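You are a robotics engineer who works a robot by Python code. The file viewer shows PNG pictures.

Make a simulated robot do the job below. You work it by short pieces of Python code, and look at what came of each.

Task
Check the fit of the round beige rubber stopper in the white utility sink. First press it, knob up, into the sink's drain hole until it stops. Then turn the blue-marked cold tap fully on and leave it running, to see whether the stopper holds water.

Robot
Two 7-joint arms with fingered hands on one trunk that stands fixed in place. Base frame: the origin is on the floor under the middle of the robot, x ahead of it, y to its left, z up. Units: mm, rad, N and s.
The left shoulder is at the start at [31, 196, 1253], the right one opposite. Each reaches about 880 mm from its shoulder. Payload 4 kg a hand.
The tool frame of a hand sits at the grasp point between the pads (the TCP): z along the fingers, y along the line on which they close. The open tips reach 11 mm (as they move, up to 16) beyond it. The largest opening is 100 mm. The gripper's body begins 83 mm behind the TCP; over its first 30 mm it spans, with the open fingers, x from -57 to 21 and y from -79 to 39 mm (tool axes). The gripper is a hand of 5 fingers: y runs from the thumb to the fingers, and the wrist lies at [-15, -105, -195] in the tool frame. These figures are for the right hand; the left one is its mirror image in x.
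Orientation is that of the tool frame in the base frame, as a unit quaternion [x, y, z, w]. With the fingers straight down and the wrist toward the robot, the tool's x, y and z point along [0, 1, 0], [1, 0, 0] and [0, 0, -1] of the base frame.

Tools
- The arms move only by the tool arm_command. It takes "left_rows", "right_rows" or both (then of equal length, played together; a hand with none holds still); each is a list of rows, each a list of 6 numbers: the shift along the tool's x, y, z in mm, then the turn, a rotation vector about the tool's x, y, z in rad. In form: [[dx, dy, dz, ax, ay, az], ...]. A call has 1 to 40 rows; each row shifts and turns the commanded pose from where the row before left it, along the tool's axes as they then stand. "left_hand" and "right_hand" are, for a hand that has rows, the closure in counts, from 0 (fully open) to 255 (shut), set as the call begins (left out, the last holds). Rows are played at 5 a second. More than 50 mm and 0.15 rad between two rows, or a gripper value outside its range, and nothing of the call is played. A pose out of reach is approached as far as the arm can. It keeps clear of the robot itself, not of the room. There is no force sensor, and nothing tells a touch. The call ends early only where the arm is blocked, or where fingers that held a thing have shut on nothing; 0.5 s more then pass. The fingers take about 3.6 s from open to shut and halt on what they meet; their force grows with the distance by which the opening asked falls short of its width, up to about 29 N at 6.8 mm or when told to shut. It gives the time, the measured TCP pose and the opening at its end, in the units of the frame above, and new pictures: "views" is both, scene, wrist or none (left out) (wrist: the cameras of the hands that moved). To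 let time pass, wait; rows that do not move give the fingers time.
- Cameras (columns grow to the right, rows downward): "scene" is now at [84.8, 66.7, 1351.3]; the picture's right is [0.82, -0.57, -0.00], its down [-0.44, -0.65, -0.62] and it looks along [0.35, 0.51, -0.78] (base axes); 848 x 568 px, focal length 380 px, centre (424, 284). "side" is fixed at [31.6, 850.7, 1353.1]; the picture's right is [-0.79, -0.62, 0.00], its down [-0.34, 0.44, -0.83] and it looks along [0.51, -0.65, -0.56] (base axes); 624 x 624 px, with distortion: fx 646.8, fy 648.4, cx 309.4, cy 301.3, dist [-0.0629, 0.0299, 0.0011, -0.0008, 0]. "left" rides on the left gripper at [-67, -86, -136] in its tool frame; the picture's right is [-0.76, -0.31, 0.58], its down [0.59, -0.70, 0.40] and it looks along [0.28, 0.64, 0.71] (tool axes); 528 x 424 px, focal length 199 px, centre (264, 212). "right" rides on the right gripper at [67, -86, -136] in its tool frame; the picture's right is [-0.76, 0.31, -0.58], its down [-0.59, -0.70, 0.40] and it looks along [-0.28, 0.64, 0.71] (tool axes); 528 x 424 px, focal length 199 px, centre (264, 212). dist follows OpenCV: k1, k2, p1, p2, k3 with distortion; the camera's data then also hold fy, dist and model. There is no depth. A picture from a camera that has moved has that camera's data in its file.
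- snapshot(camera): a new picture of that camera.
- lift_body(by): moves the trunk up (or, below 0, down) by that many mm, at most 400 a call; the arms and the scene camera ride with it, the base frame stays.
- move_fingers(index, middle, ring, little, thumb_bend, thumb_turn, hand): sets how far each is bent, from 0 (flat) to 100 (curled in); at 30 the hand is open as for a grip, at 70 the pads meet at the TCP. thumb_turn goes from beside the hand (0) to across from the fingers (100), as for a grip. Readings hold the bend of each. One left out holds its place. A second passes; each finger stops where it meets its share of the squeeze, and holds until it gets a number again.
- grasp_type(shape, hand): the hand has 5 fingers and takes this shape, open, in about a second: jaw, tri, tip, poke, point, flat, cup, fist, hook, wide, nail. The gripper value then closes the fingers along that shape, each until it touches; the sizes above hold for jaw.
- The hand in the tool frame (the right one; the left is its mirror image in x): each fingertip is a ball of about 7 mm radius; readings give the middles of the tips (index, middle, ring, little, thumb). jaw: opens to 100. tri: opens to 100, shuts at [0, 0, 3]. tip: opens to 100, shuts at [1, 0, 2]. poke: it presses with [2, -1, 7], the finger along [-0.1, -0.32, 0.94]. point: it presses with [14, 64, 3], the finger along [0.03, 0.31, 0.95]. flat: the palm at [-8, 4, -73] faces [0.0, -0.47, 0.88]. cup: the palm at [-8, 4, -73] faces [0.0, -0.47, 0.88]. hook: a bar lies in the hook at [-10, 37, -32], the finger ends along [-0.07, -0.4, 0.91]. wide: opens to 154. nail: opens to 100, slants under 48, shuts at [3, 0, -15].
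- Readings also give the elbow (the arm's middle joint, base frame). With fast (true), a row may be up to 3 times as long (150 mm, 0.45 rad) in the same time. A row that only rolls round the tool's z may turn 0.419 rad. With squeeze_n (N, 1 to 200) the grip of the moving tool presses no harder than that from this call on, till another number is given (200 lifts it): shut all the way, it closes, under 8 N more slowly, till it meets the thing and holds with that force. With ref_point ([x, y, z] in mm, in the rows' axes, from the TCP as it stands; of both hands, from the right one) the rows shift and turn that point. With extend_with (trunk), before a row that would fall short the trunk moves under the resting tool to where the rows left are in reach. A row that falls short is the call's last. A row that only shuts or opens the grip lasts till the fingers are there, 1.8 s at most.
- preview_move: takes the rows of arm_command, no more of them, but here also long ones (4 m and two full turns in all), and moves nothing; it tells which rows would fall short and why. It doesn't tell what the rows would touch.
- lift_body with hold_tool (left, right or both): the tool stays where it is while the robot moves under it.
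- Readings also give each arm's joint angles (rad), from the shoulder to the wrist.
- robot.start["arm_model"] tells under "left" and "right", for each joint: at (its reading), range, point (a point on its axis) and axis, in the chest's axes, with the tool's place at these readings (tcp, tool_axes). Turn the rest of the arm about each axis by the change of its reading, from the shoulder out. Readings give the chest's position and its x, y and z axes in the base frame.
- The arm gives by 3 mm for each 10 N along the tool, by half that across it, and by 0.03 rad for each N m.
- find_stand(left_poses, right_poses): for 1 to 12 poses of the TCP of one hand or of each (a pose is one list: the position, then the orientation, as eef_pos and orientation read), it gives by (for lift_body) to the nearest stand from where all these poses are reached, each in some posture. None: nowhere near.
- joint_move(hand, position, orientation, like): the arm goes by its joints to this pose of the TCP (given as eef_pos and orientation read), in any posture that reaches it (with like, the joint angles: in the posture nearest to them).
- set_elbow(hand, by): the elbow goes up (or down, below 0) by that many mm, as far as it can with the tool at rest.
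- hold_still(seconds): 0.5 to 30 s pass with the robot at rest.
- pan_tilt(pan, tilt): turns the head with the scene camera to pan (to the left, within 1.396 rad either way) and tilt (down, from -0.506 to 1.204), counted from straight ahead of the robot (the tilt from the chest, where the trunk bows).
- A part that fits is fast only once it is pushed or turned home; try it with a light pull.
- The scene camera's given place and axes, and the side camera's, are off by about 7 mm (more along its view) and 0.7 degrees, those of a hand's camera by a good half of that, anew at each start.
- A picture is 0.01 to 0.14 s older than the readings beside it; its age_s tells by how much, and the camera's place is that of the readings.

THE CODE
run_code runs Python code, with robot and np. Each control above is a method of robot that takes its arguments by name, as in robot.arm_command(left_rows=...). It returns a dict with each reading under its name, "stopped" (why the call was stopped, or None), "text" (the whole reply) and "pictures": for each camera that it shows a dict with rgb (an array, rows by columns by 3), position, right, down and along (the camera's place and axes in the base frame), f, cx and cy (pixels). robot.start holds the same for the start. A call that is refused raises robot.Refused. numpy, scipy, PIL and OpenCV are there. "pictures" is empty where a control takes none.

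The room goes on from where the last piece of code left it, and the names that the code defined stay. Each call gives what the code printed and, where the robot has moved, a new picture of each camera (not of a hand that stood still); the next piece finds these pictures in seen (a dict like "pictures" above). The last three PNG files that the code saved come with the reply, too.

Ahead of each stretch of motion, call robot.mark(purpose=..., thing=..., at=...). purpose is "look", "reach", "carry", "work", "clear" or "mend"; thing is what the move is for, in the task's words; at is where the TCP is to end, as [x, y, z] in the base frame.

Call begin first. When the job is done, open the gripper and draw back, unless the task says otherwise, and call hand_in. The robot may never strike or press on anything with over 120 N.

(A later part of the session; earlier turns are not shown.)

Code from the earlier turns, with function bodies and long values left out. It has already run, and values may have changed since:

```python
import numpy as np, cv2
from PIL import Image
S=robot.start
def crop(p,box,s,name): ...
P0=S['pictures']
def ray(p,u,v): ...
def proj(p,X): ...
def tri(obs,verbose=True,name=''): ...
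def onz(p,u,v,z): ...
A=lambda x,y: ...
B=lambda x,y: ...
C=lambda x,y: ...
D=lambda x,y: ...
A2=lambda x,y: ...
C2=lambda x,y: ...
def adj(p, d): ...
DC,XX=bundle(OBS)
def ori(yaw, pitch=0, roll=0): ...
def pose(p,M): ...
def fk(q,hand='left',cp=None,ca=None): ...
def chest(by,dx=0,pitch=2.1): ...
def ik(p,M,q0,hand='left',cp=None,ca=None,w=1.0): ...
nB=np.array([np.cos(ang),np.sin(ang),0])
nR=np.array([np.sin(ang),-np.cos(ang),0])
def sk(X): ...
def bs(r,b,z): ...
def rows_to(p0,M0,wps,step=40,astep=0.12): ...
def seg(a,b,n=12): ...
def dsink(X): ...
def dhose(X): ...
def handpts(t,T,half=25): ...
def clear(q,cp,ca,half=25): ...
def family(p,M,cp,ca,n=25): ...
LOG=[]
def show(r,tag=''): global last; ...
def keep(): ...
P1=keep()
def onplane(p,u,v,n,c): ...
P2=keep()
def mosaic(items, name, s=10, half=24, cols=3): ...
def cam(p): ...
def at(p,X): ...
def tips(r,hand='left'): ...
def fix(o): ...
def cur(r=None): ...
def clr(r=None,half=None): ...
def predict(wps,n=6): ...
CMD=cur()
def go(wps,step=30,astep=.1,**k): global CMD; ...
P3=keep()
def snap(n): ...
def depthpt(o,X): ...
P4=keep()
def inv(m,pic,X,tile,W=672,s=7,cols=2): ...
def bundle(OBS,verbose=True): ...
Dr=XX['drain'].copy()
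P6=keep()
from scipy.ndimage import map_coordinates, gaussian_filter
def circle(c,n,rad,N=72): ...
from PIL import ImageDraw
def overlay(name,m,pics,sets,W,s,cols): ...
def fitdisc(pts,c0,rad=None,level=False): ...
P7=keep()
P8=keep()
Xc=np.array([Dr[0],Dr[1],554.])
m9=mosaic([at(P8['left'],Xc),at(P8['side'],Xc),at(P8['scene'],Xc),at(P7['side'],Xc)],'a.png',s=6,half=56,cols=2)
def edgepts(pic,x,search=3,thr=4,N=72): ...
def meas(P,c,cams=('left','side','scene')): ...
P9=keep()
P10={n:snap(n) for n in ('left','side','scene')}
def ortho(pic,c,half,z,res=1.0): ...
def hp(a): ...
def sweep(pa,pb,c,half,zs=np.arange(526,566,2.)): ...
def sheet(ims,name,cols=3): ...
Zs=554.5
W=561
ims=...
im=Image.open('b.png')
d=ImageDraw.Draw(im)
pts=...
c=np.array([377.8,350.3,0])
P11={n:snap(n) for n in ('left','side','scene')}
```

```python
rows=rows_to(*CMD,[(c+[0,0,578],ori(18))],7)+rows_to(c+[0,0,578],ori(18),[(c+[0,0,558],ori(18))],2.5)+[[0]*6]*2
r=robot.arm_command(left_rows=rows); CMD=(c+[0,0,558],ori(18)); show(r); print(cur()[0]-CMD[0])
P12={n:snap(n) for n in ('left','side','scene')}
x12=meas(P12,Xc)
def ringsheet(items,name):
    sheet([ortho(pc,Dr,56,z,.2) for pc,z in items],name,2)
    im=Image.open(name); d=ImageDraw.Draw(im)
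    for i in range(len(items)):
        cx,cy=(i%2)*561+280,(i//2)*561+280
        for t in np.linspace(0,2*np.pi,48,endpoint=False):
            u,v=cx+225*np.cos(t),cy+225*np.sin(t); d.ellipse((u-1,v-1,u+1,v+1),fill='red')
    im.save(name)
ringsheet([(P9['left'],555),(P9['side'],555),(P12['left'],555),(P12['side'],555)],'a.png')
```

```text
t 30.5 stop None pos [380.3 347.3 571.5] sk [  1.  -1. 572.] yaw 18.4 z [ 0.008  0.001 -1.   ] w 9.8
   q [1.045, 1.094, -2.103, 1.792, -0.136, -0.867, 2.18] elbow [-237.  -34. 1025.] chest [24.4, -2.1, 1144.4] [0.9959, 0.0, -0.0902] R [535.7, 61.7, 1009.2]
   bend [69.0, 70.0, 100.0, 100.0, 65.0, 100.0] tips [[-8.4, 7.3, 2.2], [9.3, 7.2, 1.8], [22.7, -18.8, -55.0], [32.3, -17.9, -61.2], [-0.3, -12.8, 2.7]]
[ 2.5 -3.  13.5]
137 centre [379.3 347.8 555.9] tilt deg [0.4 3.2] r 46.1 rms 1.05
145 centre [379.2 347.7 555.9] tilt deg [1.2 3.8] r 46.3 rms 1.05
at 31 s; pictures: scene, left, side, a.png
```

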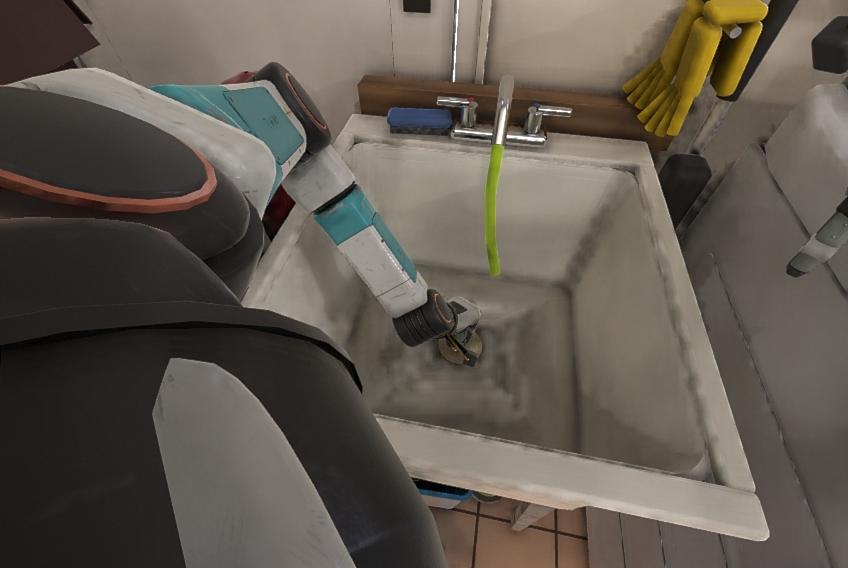

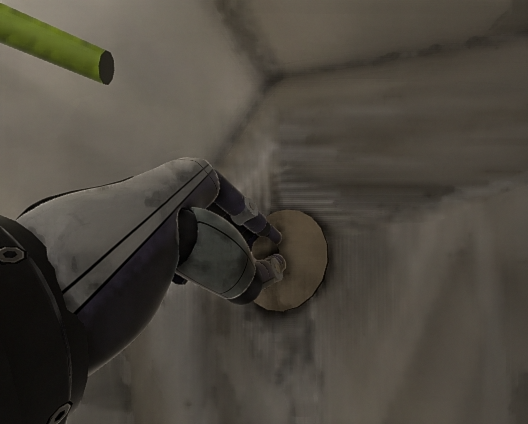

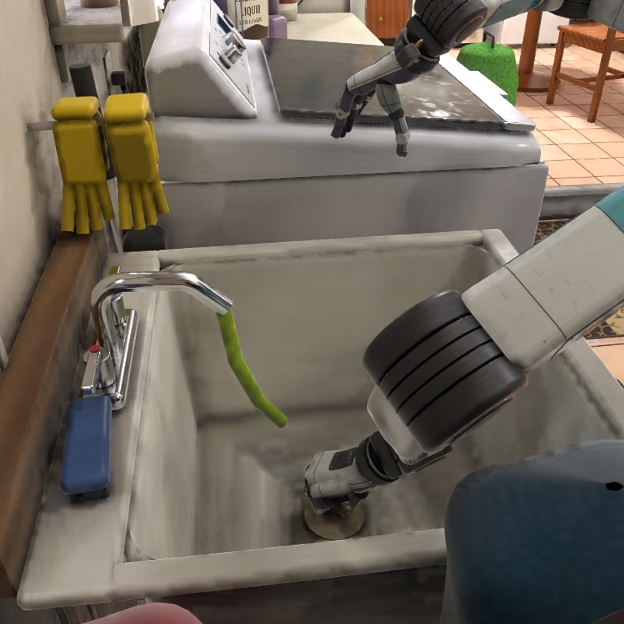

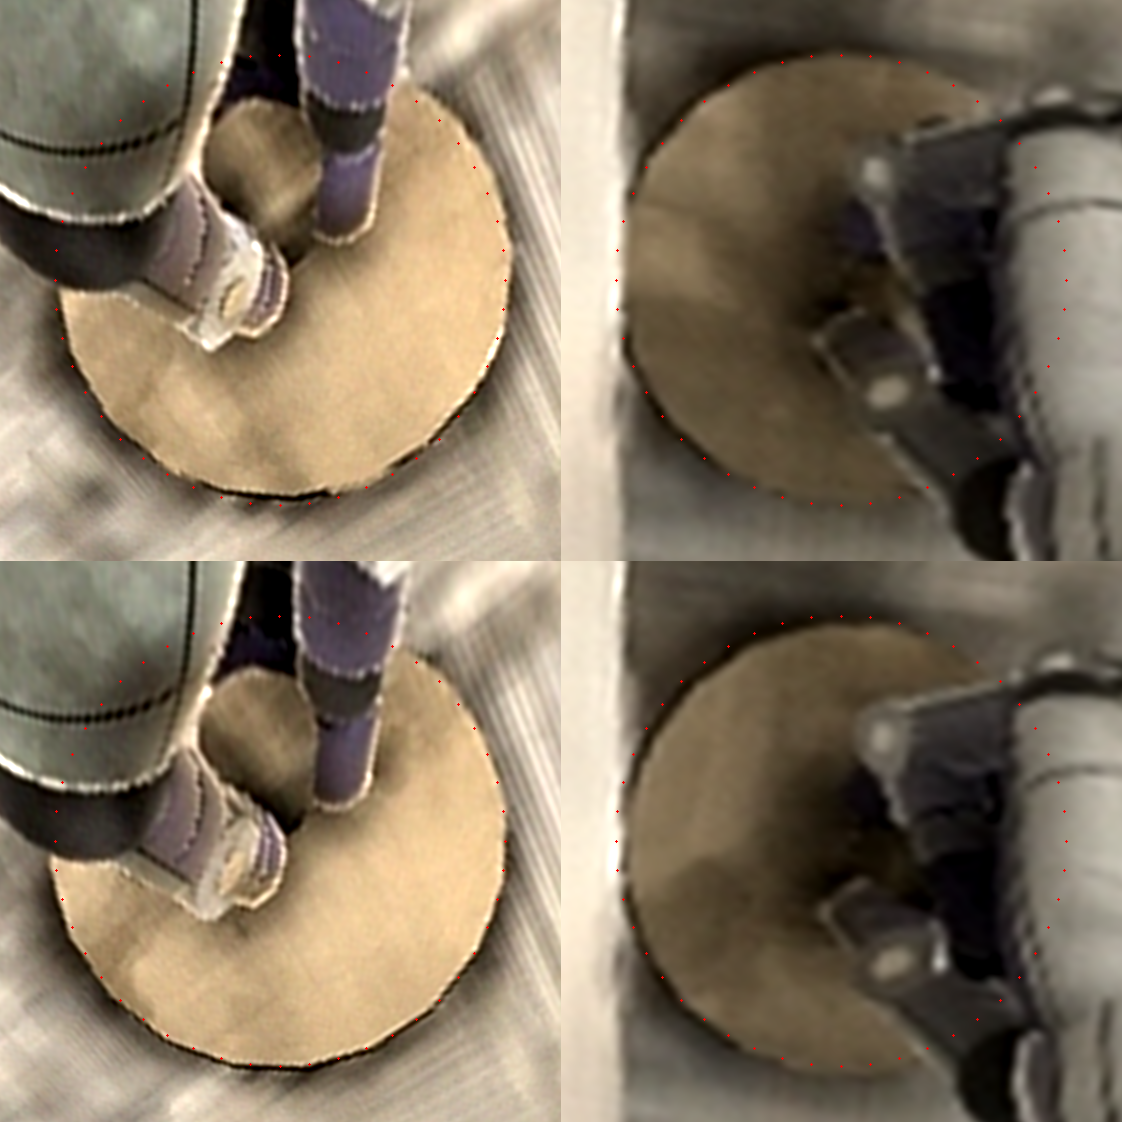

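```python
def avg(n,k=4):
    ps=[snap(n) for _ in range(k)]; p=ps[-1]; p['rgb']=np.mean([np.asarray(q['rgb'],float) for q in ps],0); return p
P12['side']=avg('side')
r=go([(c+[0,0,572],ori(18)),(c+[0,0,573.5],ori(18)),(c+[0,0,575],ori(18))],step=4)
P13={n:avg(n) for n in ('left','side','scene')}
x13=meas(P13,Xc)
def radial(pic,z,angs):
    a=ortho(pic,Dr,56,z,.2); f=gaussian_filter(a[...,0]-a[...,2],2); out=[]
    for t in np.radians(angs):
        rr=np.arange(195,260.); pr=np.mean([map_coordinates(f,[280-rr*np.sin(t+e),280+rr*np.cos(t+e)],order=1) for e in np.linspace(-.12,.12,9)],0)
        mid=(pr[:10].mean()+pr[-15:].mean())/2; k=np.where(pr<mid)[0][0]
        out.append((rr[k-1]+(pr[k-1]-mid)/(pr[k-1]-pr[k]))*.2)
    return np.array(out).round(1)
angs=[75,90,110,130,150,210,230,250,270]
for n,P in dict(P7=P7,P8=P8,P9=P9,P10=P10,P12=P12,P13=P13).items(): print(n,radial(P['side'],555,angs))
ringsheet([(P12['left'],555),(P12['side'],555),(P13['left'],555),(P13['side'],555)],'a.png')
```

```text
t 32.9 stop None pos [380.5 346.8 573.2] sk [  2.  -1. 573.] yaw 18.2 z [ 0.    -0.003 -1.   ] w 7.2
   q [1.047, 1.103, -2.094, 1.806, -0.124, -0.867, 2.159] elbow [-241.  -35. 1029.] chest [28.9, -0.2, 1144.6] [0.9957, 0.0007, -0.0926] R [537.8, 62.7, 1007.3]
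   bend [68.0, 68.0, 100.0, 100.0, 66.0, 100.0] tips [[-9.1, 10.0, 3.4], [8.0, 9.3, 3.2], [22.7, -18.8, -55.0], [32.3, -17.9, -61.2], [-0.7, -12.0, 2.7]]
   err [ 2.7 -3.5 -1.8] [-0.16 -0.03  0.23]
   clr {'cam': (108, 138), 'fing': (155, 90), 'knuck': (148, 50), 'thumb': (188, 120), 'base': (152, 80), 'wrist': (129, 99), 'fore': (44, 137), 'upper': (107, 248)}
132 centre [380.7 347.  556.6] tilt deg [0.3 5.1] r 46.4 rms 1.0
141 centre [381.2 346.5 557.1] tilt deg [-0.4  5.8] r 46.7 rms 0.95
P7 [44.5 44.5 43.9 43.6 43.1 43.8 44.6 44.8 44.3]
P8 [45.  45.3 45.3 45.  44.5 43.1 44.  44.1 44.1]
P9 [45.1 45.1 45.2 45.1 44.7 43.  44.1 44.1 43.8]
P10 [43.3 43.1 43.4 43.9 44.3 43.7 45.1 45.8 46.7]
P12 [43.8 43.4 42.9 42.2 41.9 43.4 45.1 45.5 46.1]
P13 [43.7 43.2 42.2 42.5 42.  42.2 43.8 44.3 46.3]
at 33 s; pictures: scene, side, a.png
```

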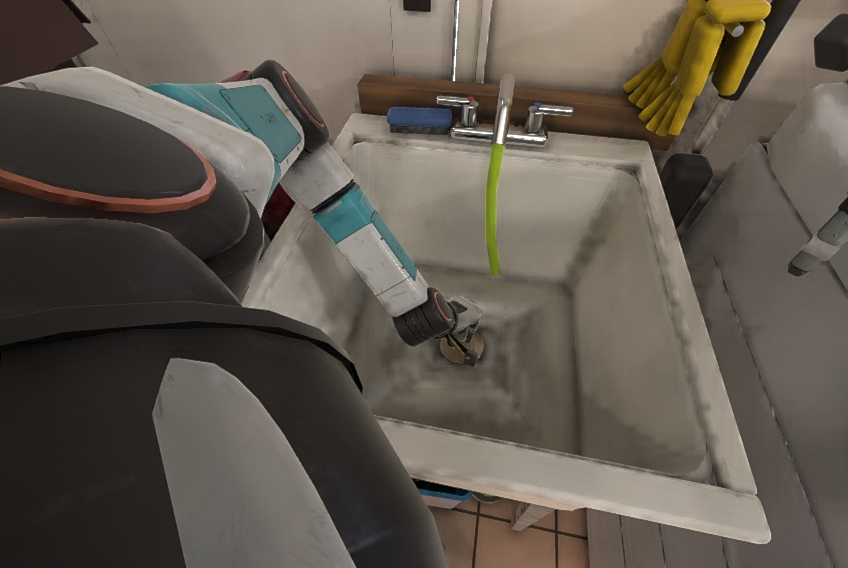

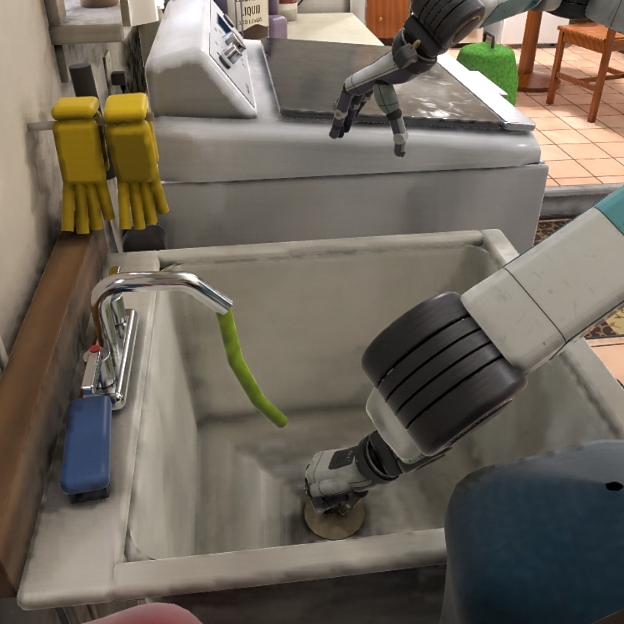

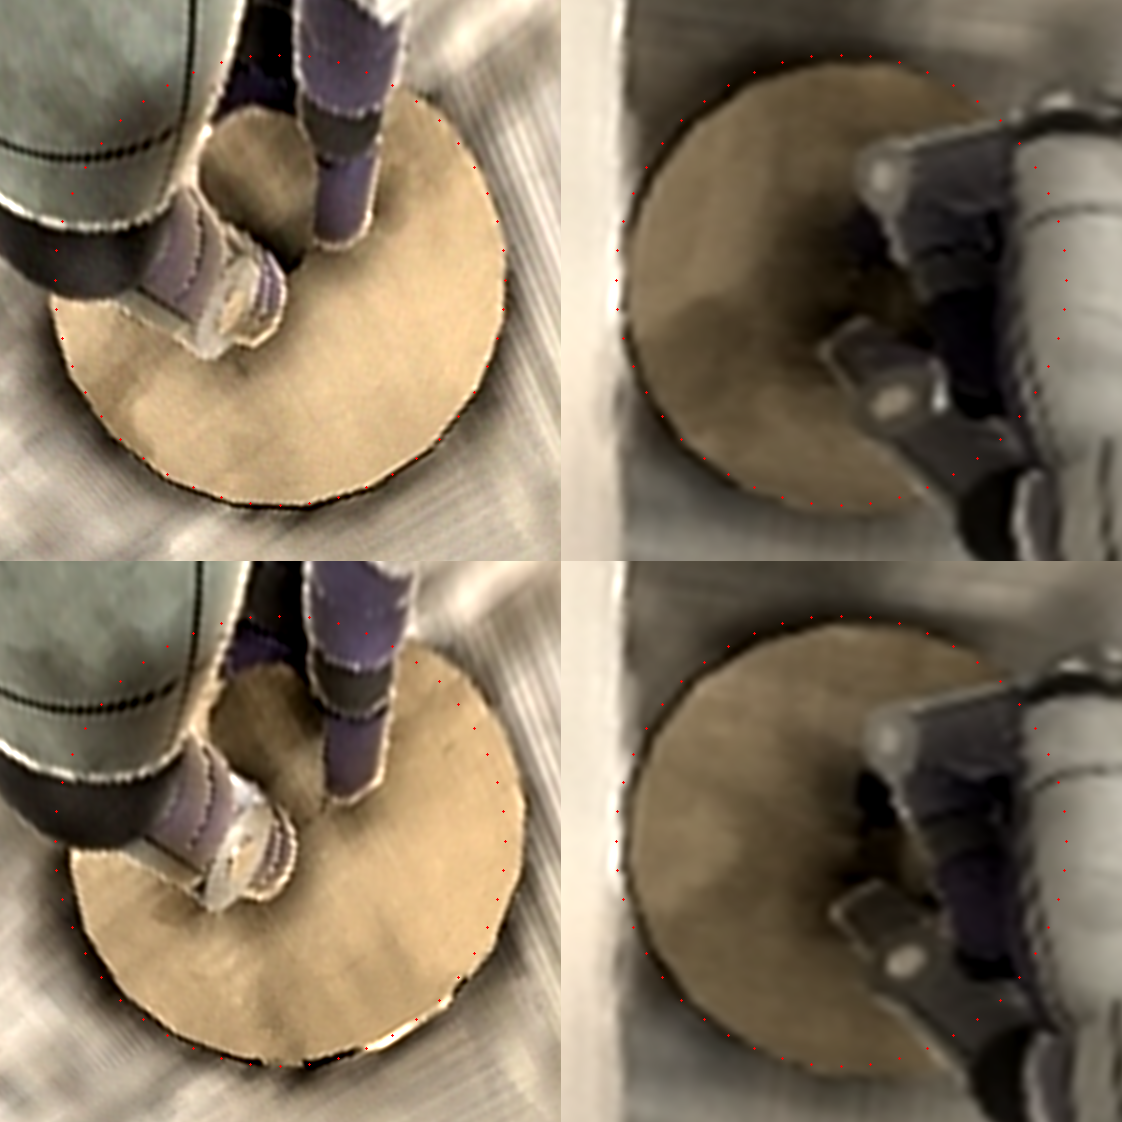

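```python
def toolpic(P):
    # hand picture in the tool frame (fixed mount)
    p=dict(P['left']); p0=P6['left']; r0=[l for l in LOG if abs(l['clock']-22.6)<.05][0]
    for k in ('position','right','down','along'): p[k]=p0[k]
    return p
def rad_hand(P,angs):
    a=ortho(toolpic(P),[382.2,347.6],56,581,.2); f=gaussian_filter(a[...,0]-a[...,2],1.5); out=[]
    for t in np.radians(angs):
        rr=np.arange(195,265.); pr=np.mean([map_coordinates(f,[280-rr*np.sin(t+e),280+rr*np.cos(t+e)],order=1) for e in np.linspace(-.13,.13,11)],0)
        mid=(pr[:10].mean()+pr[-12:].mean())/2; k=np.where(pr<mid)[0][0]
        out.append((rr[k-1]+(pr[k-1]-mid)/(pr[k-1]-pr[k]))*.2)
    return np.array(out).round(1)
def hosepos(P):
    a=np.asarray(P['left']['rgb'],float)[:150,:200]; g=np.clip((a[...,1]-a[...,2]-20)/25,0,1)
    col=g[:,40:60]; v=(col*np.arange(150)[:,None]).sum()/col.sum()
    return round(v,2),round(g.sum()/ (col.sum()/20),2)
for n,P in dict(P6=P6,P7=P7,P8=P8,P9=P9,P10=P10,P11=P11,P12=P12,P13=P13).items(): print(n,rad_hand(P,[40,10,-20,-50,-80,-110,-140,-160]),hosepos(P))
tl=[np.asarray(Image.fromarray(np.asarray(P['left']['rgb']).clip(0,255).astype(np.uint8)).crop((235,200,340,320)).resize((420,480),Image.BICUBIC),float) for P in (P7,P9,P10,P11,P12,P13)]
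sheet(tl,'a.png',3)
tl=[np.asarray(Image.fromarray(np.asarray(P['side']['rgb']).clip(0,255).astype(np.uint8)).crop((292,470,376,550)).resize((420,400),Image.BICUBIC),float) for P in (P0,P9,P10,P11,P12,P13)]
sheet(tl,'b.png',3)
```

```text
P6 [46.6 45.4 45.6 45.  45.1 45.8 45.3 45.3] (np.float64(65.98), np.float64(142.36))
P7 [46.5 45.5 45.1 44.9 45.2 45.8 45.3 45.2] (np.float64(41.81), np.float64(107.22))
P8 [46.6 45.7 45.1 44.4 45.1 45.6 46.4 46.6] (np.float64(39.84), np.float64(102.8))
P9 [46.3 45.5 45.3 44.6 45.  46.2 46.8 47. ] (np.float64(39.78), np.float64(102.48))
P10 [47.3 47.6 46.6 45.8 44.7 45.5 45.5 44.7] (np.float64(39.31), np.float64(107.83))
P11 [46.8 47.5 46.5 46.  45.  46.1 45.7 44.7] (np.float64(56.71), np.float64(140.52))
P12 [45.2 44.4 44.4 45.  45.8 47.  47.8 48.4] (np.float64(41.85), np.float64(101.0))
P13 [47.7 47.8 46.6 46.7 45.3 45.7 45.4 44.4] (np.float64(44.24), np.float64(101.56))
at 33 s; pictures: a.png, b.png
```

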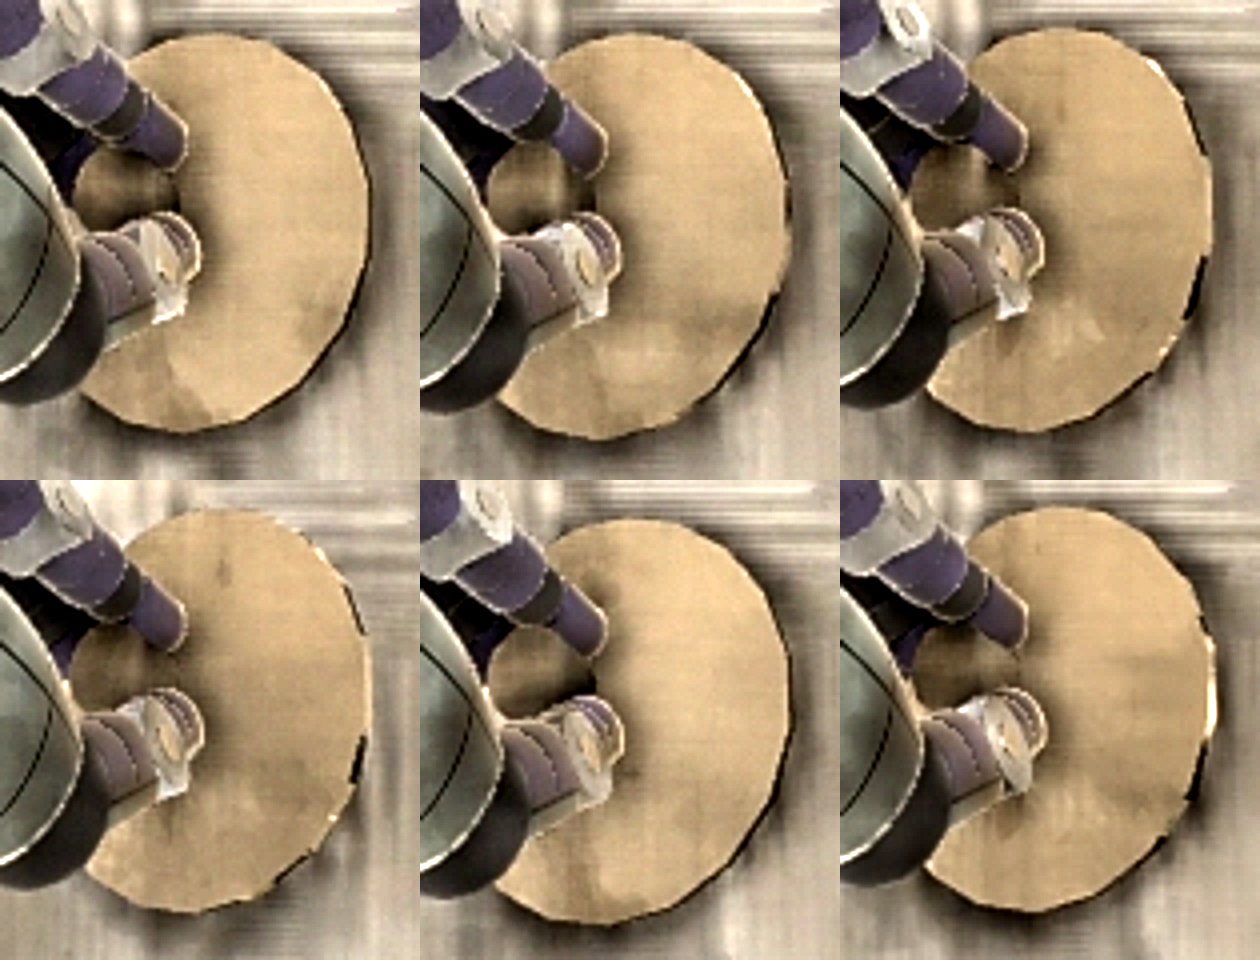

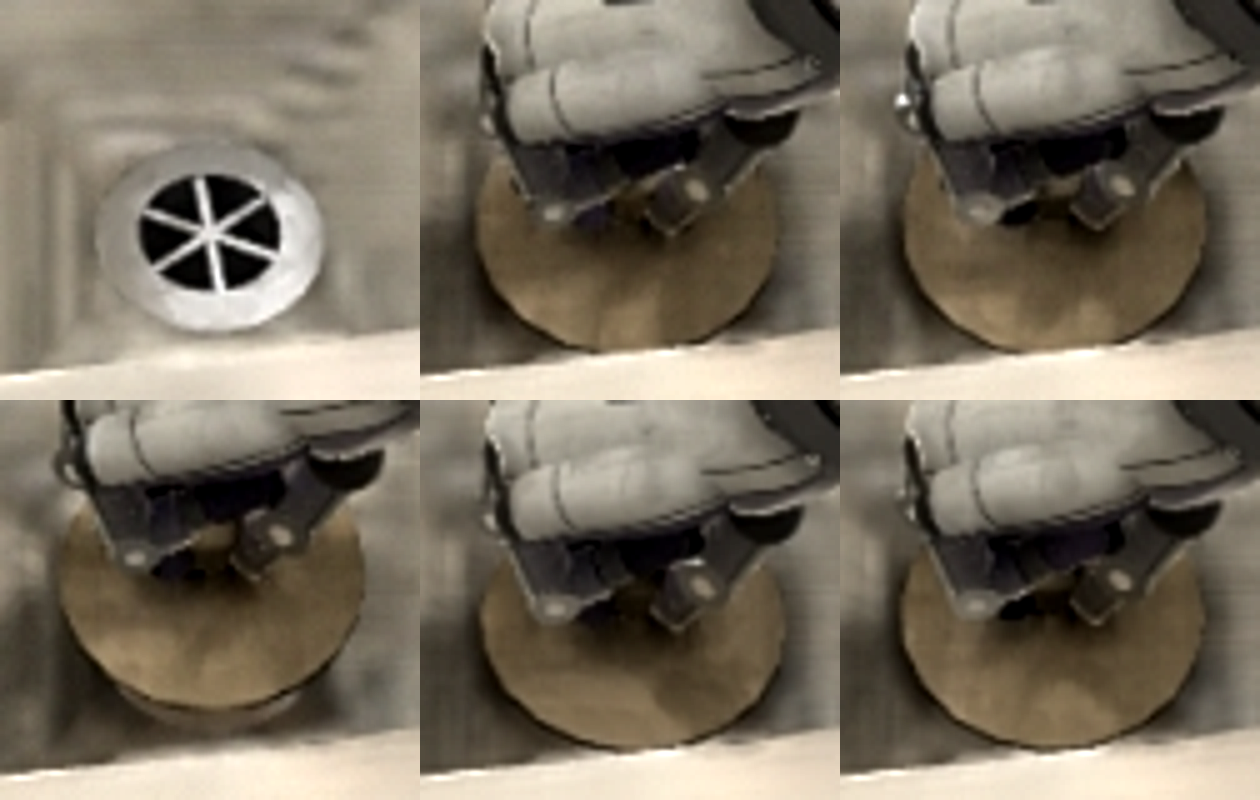

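```python
c0=c+0.7*nB+[0,0,571]
w=[(c0,ori(18))]
N=16
for i in range(1,N+1):
    a=2*np.pi*i/8; rad=1.5+4.0*i/N
    w.append((c0+rad*(np.cos(a)*nB+np.sin(a)*nR),ori(18)))
r=go(w,step=6)
P14={n:avg(n,2) for n in ('left','side','scene')}
x14=meas(P14,Xc+3*nB)
def summary(P,n=''): print(n,'side',radial(P['side'],555,angs),'hand',rad_hand(P,[40,10,-20,-50,-80,-110,-140,-160]),hosepos(P))
summary(P9,'P9');summary(P12,'P12');summary(P14,'P14')
ringsheet([(P12['left'],555),(P12['side'],555),(P14['left'],555),(P14['side'],555)],'a.png')
```

```text
t 36.8 stop None pos [382.9 351.1 572.5] sk [  0.   4. 572.] yaw 18.2 z [-0.002 -0.003 -1.   ] w 8.5
   q [1.063, 1.107, -2.108, 1.796, -0.119, -0.85, 2.164] elbow [-236.  -35. 1029.] chest [28.3, 0.4, 1142.4] [0.9957, 0.0002, -0.0928] R [537.3, 62.6, 1007.2]
   bend [68.0, 69.0, 100.0, 100.0, 66.0, 100.0] tips [[-7.9, 9.8, 2.4], [9.0, 9.2, 3.7], [22.7, -18.8, -55.0], [32.3, -17.9, -61.2], [-1.1, -13.4, 1.9]]
   err [ 0.8 -3.6  1.5] [-0.19  0.13  0.23]
   clr {'cam': (114, 133), 'fing': (149, 89), 'knuck': (143, 49), 'thumb': (194, 117), 'base': (149, 77), 'wrist': (134, 96), 'fore': (43, 133), 'upper': (108, 249)}
131 centre [382.9 350.2 555.6] tilt deg [-0.1  2.5] r 46.4 rms 0.76
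134 centre [383.  350.1 556.2] tilt deg [-0.8  3.2] r 46.5 rms 0.77
P9 side [45.1 45.1 45.2 45.1 44.7 43.  44.1 44.1 43.8] hand [46.3 45.5 45.3 44.6 45.  46.2 46.8 47. ] (np.float64(39.78), np.float64(102.48))
P12 side [43.8 43.4 42.9 42.2 41.9 43.4 45.1 45.5 46.1] hand [45.2 44.4 44.4 45.  45.8 47.  47.8 48.4] (np.float64(41.85), np.float64(101.0))
P14 side [47.3 47.2 47.  46.7 45.8 41.7 41.9 41.8 42.9] hand [47.1 46.9 46.3 46.1 45.7 46.3 46.3 45.6] (np.float64(37.84), np.float64(101.63))
at 37 s; pictures: scene, left, side, a.png
```

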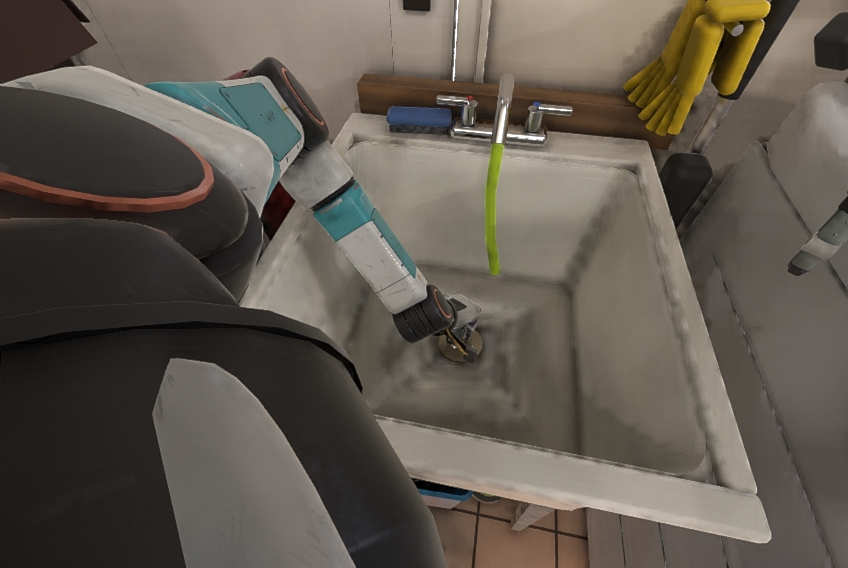

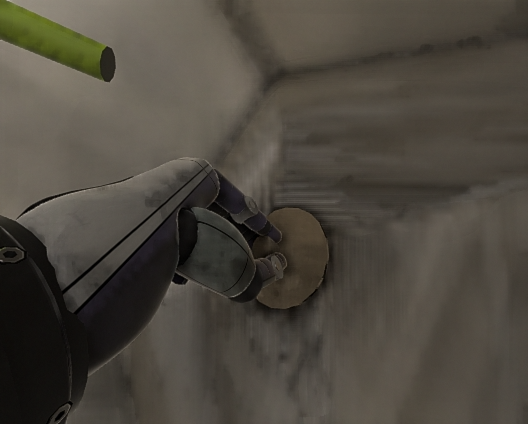

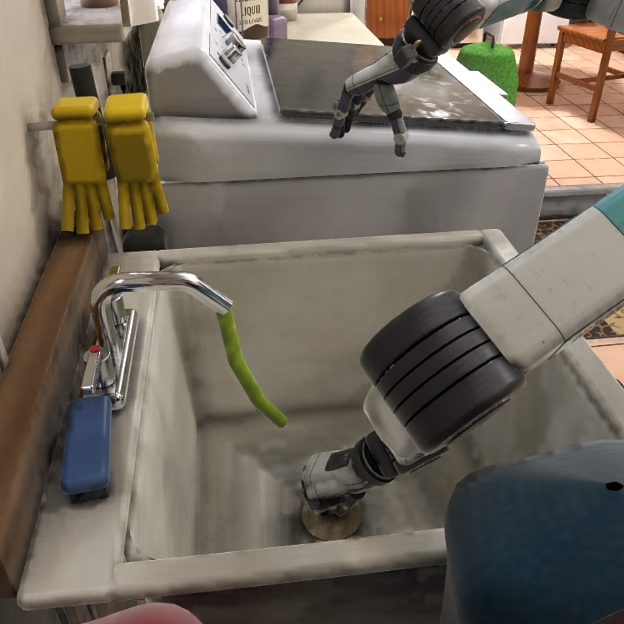

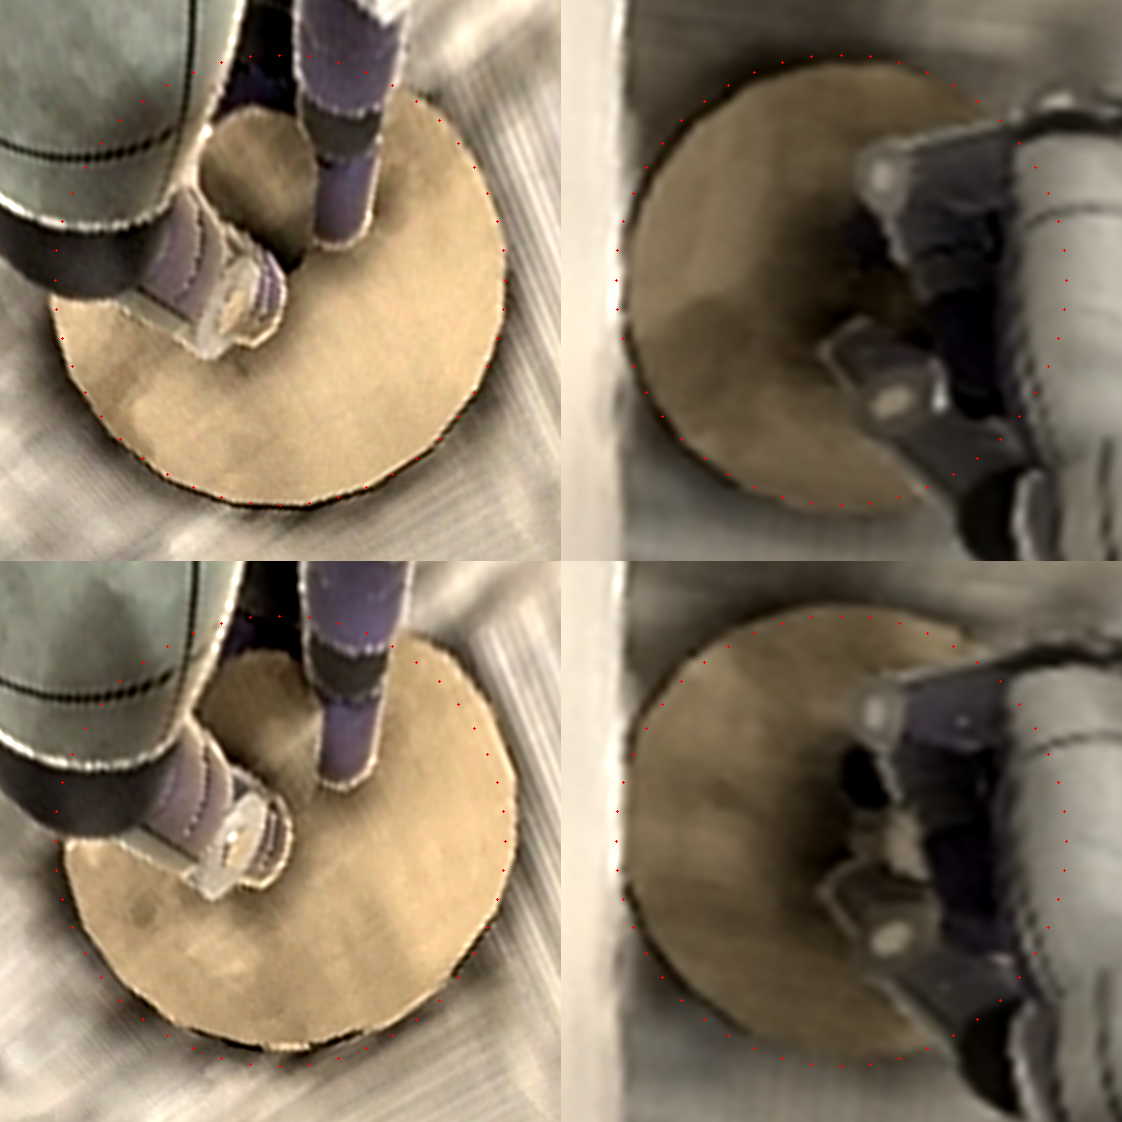

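```python
def L(t): return [l for l in LOG if abs(l['clock']-t)<.05][0]
def jac(r,hand='left',q=None):
    t,T,P,Ax=fk(np.array(r[hand+'_joint angles']) if q is None else q,hand,r['chest position'],r['chest axes'])
    return np.vstack([np.cross(Ax,(t-P)/1000).T,Ax.T]),t,T
rf=L(32.9); qf=np.array(rf['left_joint angles']); J,t,T=jac(rf)
q=qf.copy()
for dz in np.linspace(0,-17,8)[1:]: q,_=ik(t+[0,0,dz],T,q,'left',rf['chest position'],rf['chest axes'])
dq=np.array(L(30.5)['left_joint angles'])-q
print('dq',dq.round(4)); print('J',J.round(3)); print('twist',(J@dq).round(4)); print('k/F',(J[2]/dq).round(2))
for hand in ('left','right'):
    J0,_,_=jac(S,hand)
    for cc in ([1,1,1,1,1,1,1],[1,1,2,2,5,5,5],[1,1,1.5,1.5,2,2,2]):
        C0=J0@np.diag(cc)@J0.T; C1=J@np.diag(cc)@J.T
        print(hand,cc,np.diag(C0).round(3),np.diag(C1).round(3),'constrained',round(1/np.linalg.inv(C1[:3,:3])[2,2],3))
```

```text
dq [ 0.0319  0.0285 -0.013   0.0452  0.0132 -0.015  -0.0169]
J [[ 0.568 -0.123  0.468 -0.167 -0.129 -0.053  0.022]
 [ 0.     0.6   -0.122 -0.48   0.032 -0.209 -0.028]
 [ 0.333  0.087  0.242  0.081 -0.066 -0.048  0.009]
 [ 0.001  0.578 -0.367 -0.865 -0.247 -0.804 -0.572]
 [-1.     0.    -0.893  0.225  0.588  0.319 -0.186]
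 [ 0.     0.816  0.261 -0.449  0.77  -0.502  0.799]]
twist [-0.0003  0.0011  0.0133  0.0007 -0.004   0.0038]
k/F [ 10.44   3.03 -18.58   1.78  -5.01   3.2   -0.54]
left [1, 1, 1, 1, 1, 1, 1] [0.058 0.13  0.341 2.305 2.865 1.829] [0.605 0.651 0.19  2.252 2.33  2.419] constrained 0.051
left [1, 1, 2, 2, 5, 5, 5] [0.213 0.396 0.499 6.204 7.73  7.065] [0.931 1.078 0.282 7.275 5.105 8.619] constrained 0.077
left [1, 1, 1.5, 1.5, 2, 2, 2] [0.097 0.217 0.409 3.401 4.298 3.301] [0.748 0.819 0.229 3.728 3.235 4.036] constrained 0.064
right [1, 1, 1, 1, 1, 1, 1] [0.232 0.337 0.425 1.984 2.068 2.948] [0.605 0.651 0.19  2.252 2.33  2.419] constrained 0.051
right [1, 1, 2, 2, 5, 5, 5] [0.493 0.607 0.621 6.96  6.08  7.959] [0.931 1.078 0.282 7.275 5.105 8.619] constrained 0.077
right [1, 1, 1.5, 1.5, 2, 2, 2] [0.326 0.423 0.512 3.457 3.092 4.45 ] [0.748 0.819 0.229 3.728 3.235 4.036] constrained 0.064
at 37 s; pictures: none, as the robot has not moved
```

```python
c1=c+1.0*nB-0.3*nR
r=go([(c1+3*nB+[0,0,576],ori(18)),(c1+[0,0,576],ori(18)),(c1+[0,0,575.5],ori(18)),(c1+[0,0,561],ori(18)),(c1+[0,0,561],ori(18))],step=4)
P15={n:snap(n) for n in ('left','side','scene')}
summary(P15,'P15'); x15=meas(P15,Xc)
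if np.linalg.norm((x15[:3]-Dr)[:2])<2.2:
    robot.mark(purpose='clear',thing='rubber stopper',at=bs(0,-20,620).round(0).tolist())
    r=go([(c1+[0,0,573],ori(18))],step=5)
    r=robot.arm_command(left_rows=[[0]*6],left_hand=150); show(r)
```

```text
t 38.7 stop None pos [380.5 346.8 572.1] sk [  2.  -1. 572.] yaw 18.2 z [ 0.004 -0.001 -1.   ] w 10.0
   q [1.061, 1.087, -2.121, 1.787, -0.131, -0.862, 2.185] elbow [-233.  -36. 1028.] chest [26.1, -0.6, 1144.9] [0.9959, 0.0001, -0.0903] R [537.2, 60.8, 1008.5]
   bend [69.0, 70.0, 100.0, 100.0, 65.0, 100.0] tips [[-8.0, 8.8, 3.1], [10.5, 9.7, 1.9], [22.7, -18.8, -55.0], [32.3, -17.9, -61.2], [0.0, -12.7, 2.5]]
   err [ 2.2 -4.4 11.1] [-0.04 -0.25  0.23]
   clr {'cam': (109, 138), 'fing': (153, 91), 'knuck': (148, 51), 'thumb': (188, 121), 'base': (151, 80), 'wrist': (129, 99), 'fore': (45, 136), 'upper': (108, 246)}
P15 side [45.6 44.8 43.8 43.1 42.1 41.6 43.  42.9 43.5] hand [45.5 44.6 44.3 44.1 45.4 46.3 47.5 48.2] (np.float64(44.63), np.float64(97.71))
144 centre [380.6 348.  554.7] tilt deg [1.6 1.9] r 46.6 rms 1.14
147 centre [380.7 348.  554.7] tilt deg [1.9 2.4] r 46.8 rms 1.21
 t 39.6 stop None pos [380.7 347.4 571.7] sk [  1.  -1. 572.] yaw 18.1 z [-0.002 -0.003 -1.   ] w 8.7
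   q [1.063, 1.1, -2.117, 1.799, -0.126, -0.862, 2.175] elbow [-237.  -37. 1028.] chest [29.0, 0.9, 1144.8] [0.9957, 0.0, -0.0925] R [537.8, 62.5, 1007.9]
   bend [68.0, 69.0, 100.0, 100.0, 65.0, 100.0] tips [[-7.9, 10.6, 2.9], [10.3, 9.3, 3.0], [22.7, -18.8, -55.0], [32.3, -17.9, -61.2], [-1.9, -12.1, 2.5]]
   err [ 2.4 -3.8 -1.3] [-0.19  0.13  0.14]
   clr {'cam': (111, 135), 'fing': (151, 89), 'knuck': (145, 49), 'thumb': (191, 119), 'base': (150, 78), 'wrist': (132, 97), 'fore': (45, 135), 'upper': (109, 247)}
 t 42.2 stop None pos [379.7 348.9 572. ] sk [ -0.  -0. 572.] yaw 18.1 z [-0.002 -0.003 -1.   ] w 41.0
   q [1.059, 1.101, -2.117, 1.799, -0.131, -0.86, 2.178] elbow [-238.  -33. 1027.] chest [29.0, 0.9, 1145.1] [0.9957, 0.0, -0.0923] R [537.9, 62.6, 1007.9]
   bend [55.0, 54.0, 94.0, 96.0, 55.0, 100.0] tips [[-7.8, 26.7, 3.2], [8.9, 27.4, 2.2], [23.4, -17.5, -41.2], [34.1, -15.9, -48.9], [-0.4, -28.2, 2.1]]
at 42 s; pictures: scene, left, side
```

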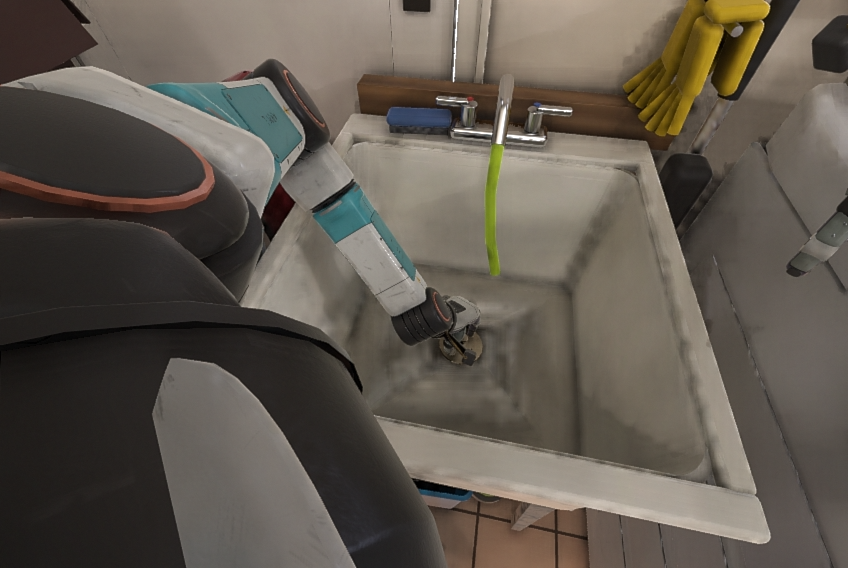

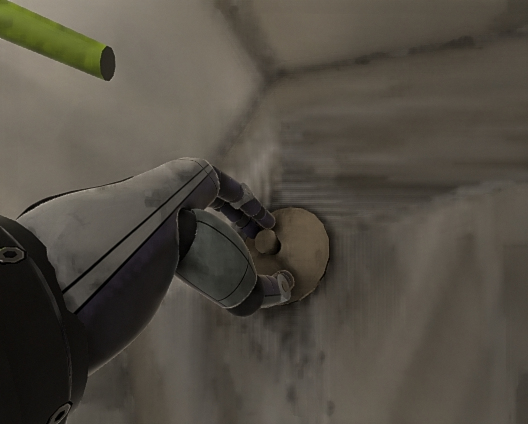

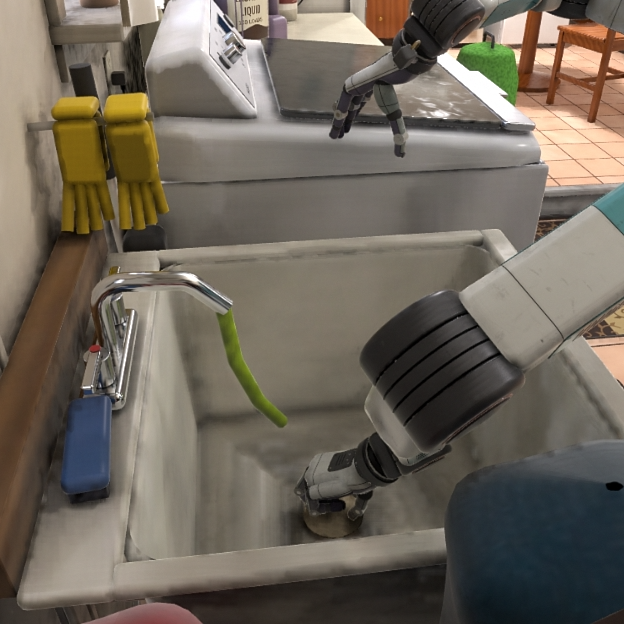

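```python
P16={n:avg(n,3) for n in ('left','side','scene')}
x16=meas(P16,Xc)
ringsheet([(P15['left'],555),(P15['side'],555),(P16['left'],555),(P16['side'],555)],'a.png')
ringsheet([(P15['scene'],555),(P16['scene'],555),(P2['scene'],550.4),(P12['scene'],555)],'b.png')
m11=mosaic([at(P16['left'],Xc),at(P16['side'],Xc)],'c.png',s=6,half=56,cols=2)
print(inv(m11,P16['left'],np.array([Dr+[0,0,4.6+26]]),0,672,6,2))
```

```text
126 centre [382.1 348.5 553.3] tilt deg [ 2.1 -0.4] r 46.3 rms 1.12
123 centre [382.3 348.3 553.3] tilt deg [2.2 0.3] r 46.3 rms 1.07
[[239.0, 287.0]]
at 42 s; pictures: a.png, b.png, c.png
```

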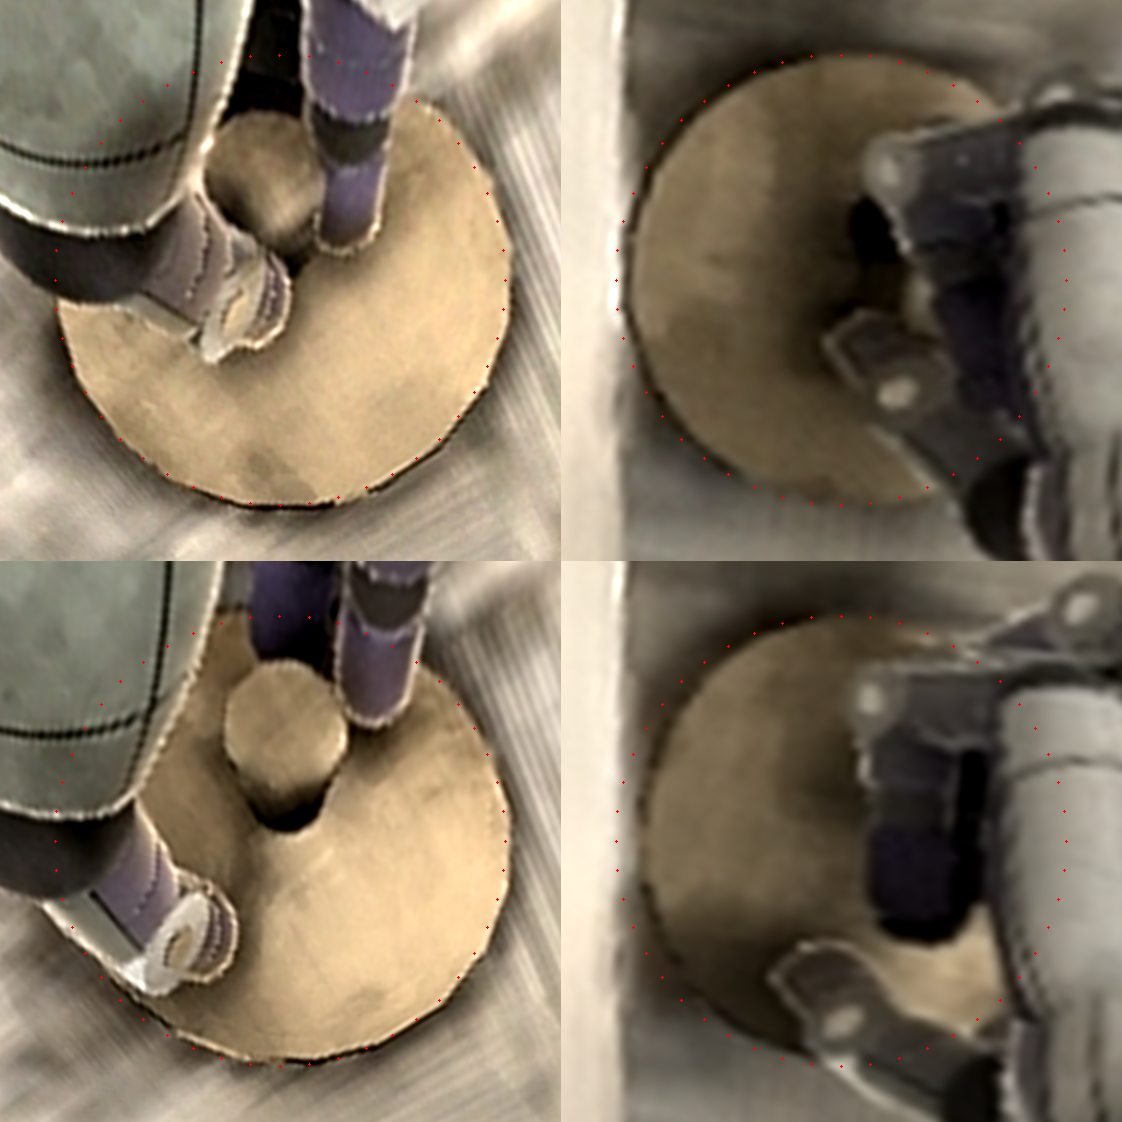

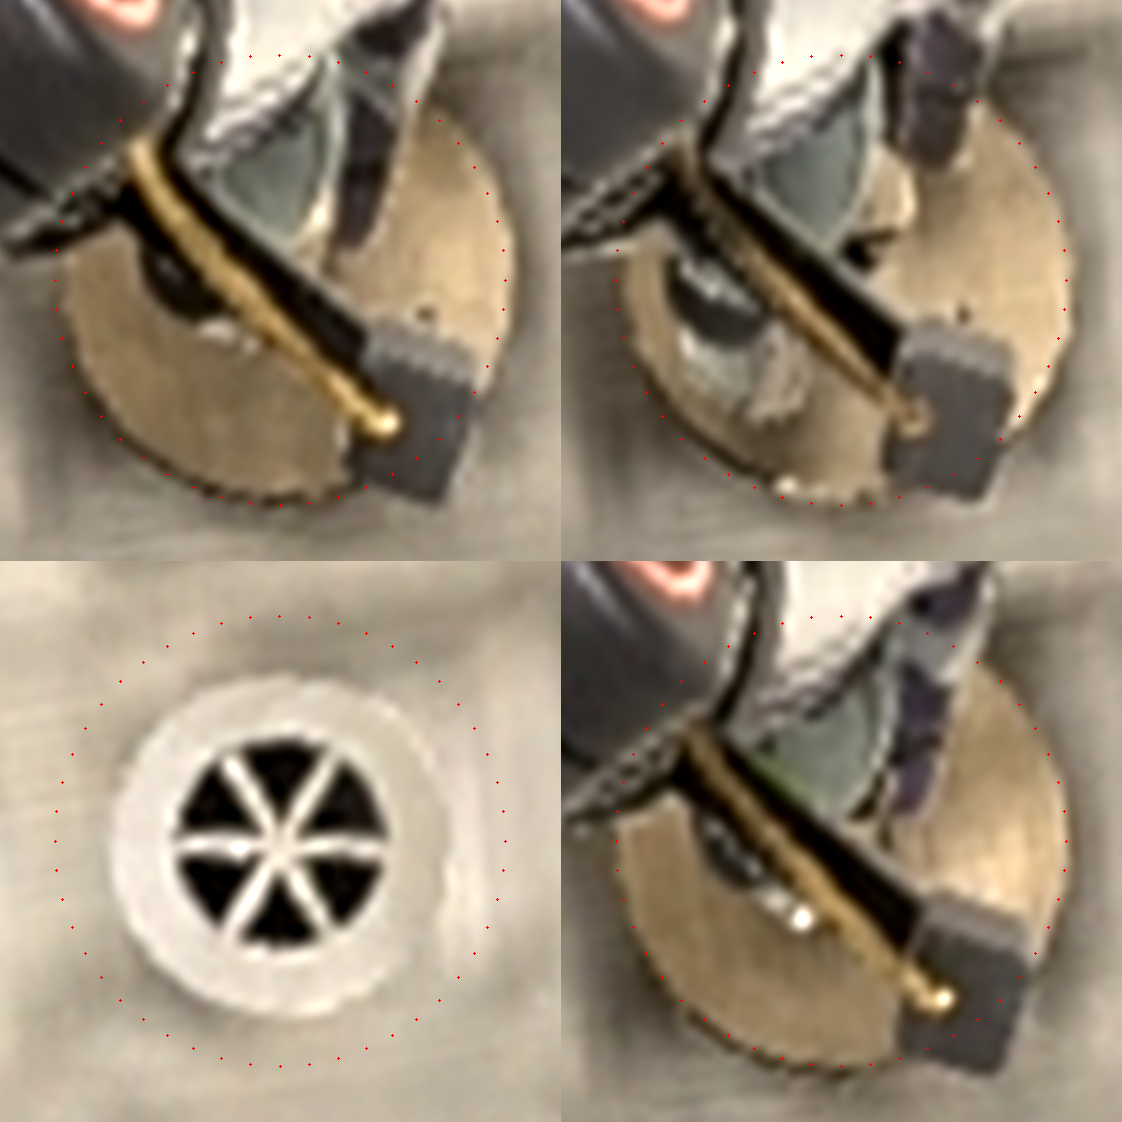

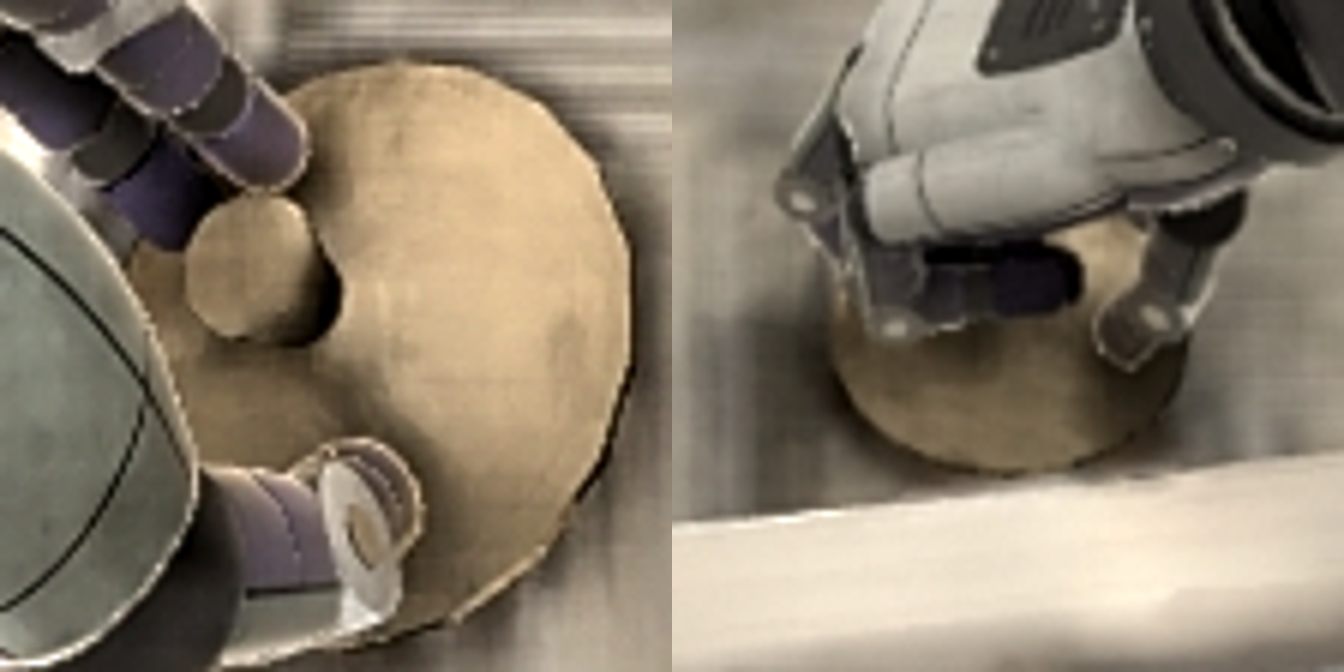

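```python
r=go([(c1+[0,0,598],ori(18)),(bs(25,-12,615),ori(18))],step=13)
P17={n:avg(n,3) for n in ('left','side','scene')}
x17=meas(P17,Xc)
ringsheet([(P17['left'],555),(P17['side'],555),(P4['left'],555),(P17['scene'],555)][:2]+[(P17['scene'],555)],'a.png')
m12=mosaic([at(P17['left'],Xc),at(P17['side'],Xc),at(P17['scene'],Xc)],'b.png',s=7,half=46,cols=2)
```

```text
t 43.7 stop None pos [389.7 321.9 614.2] sk [ 26. -12. 614.] yaw 18.1 z [-0.002 -0.003 -1.   ] w 41.0
   q [1.154, 1.124, -2.119, 1.944, -0.021, -0.958, 2.075] elbow [-236.  -29. 1045.] chest [29.0, 1.1, 1145.1] [0.9957, 0.0, -0.0923] R [537.8, 62.7, 1007.9]
   bend [55.0, 54.0, 94.0, 96.0, 55.0, 100.0] tips [[-7.8, 26.7, 3.2], [8.9, 27.4, 2.2], [23.4, -17.5, -41.2], [34.1, -15.9, -48.9], [-0.4, -28.2, 2.1]]
   err [ 0.3 -0.8 -0.8] [-0.19  0.13  0.14]
   clr {'cam': (101, 151), 'fing': (153, 47), 'knuck': (161, 33), 'thumb': (181, 112), 'base': (149, 81), 'wrist': (122, 105), 'fore': (70, 149), 'upper': (126, 250)}
185 centre [381.8 347.7 553.8] tilt deg [4.8 1.1] r 46.7 rms 1.12
189 centre [382.  347.5 553.5] tilt deg [5.3 1.5] r 46.9 rms 1.12
at 44 s; pictures: scene, left, side, a.png, b.png
```

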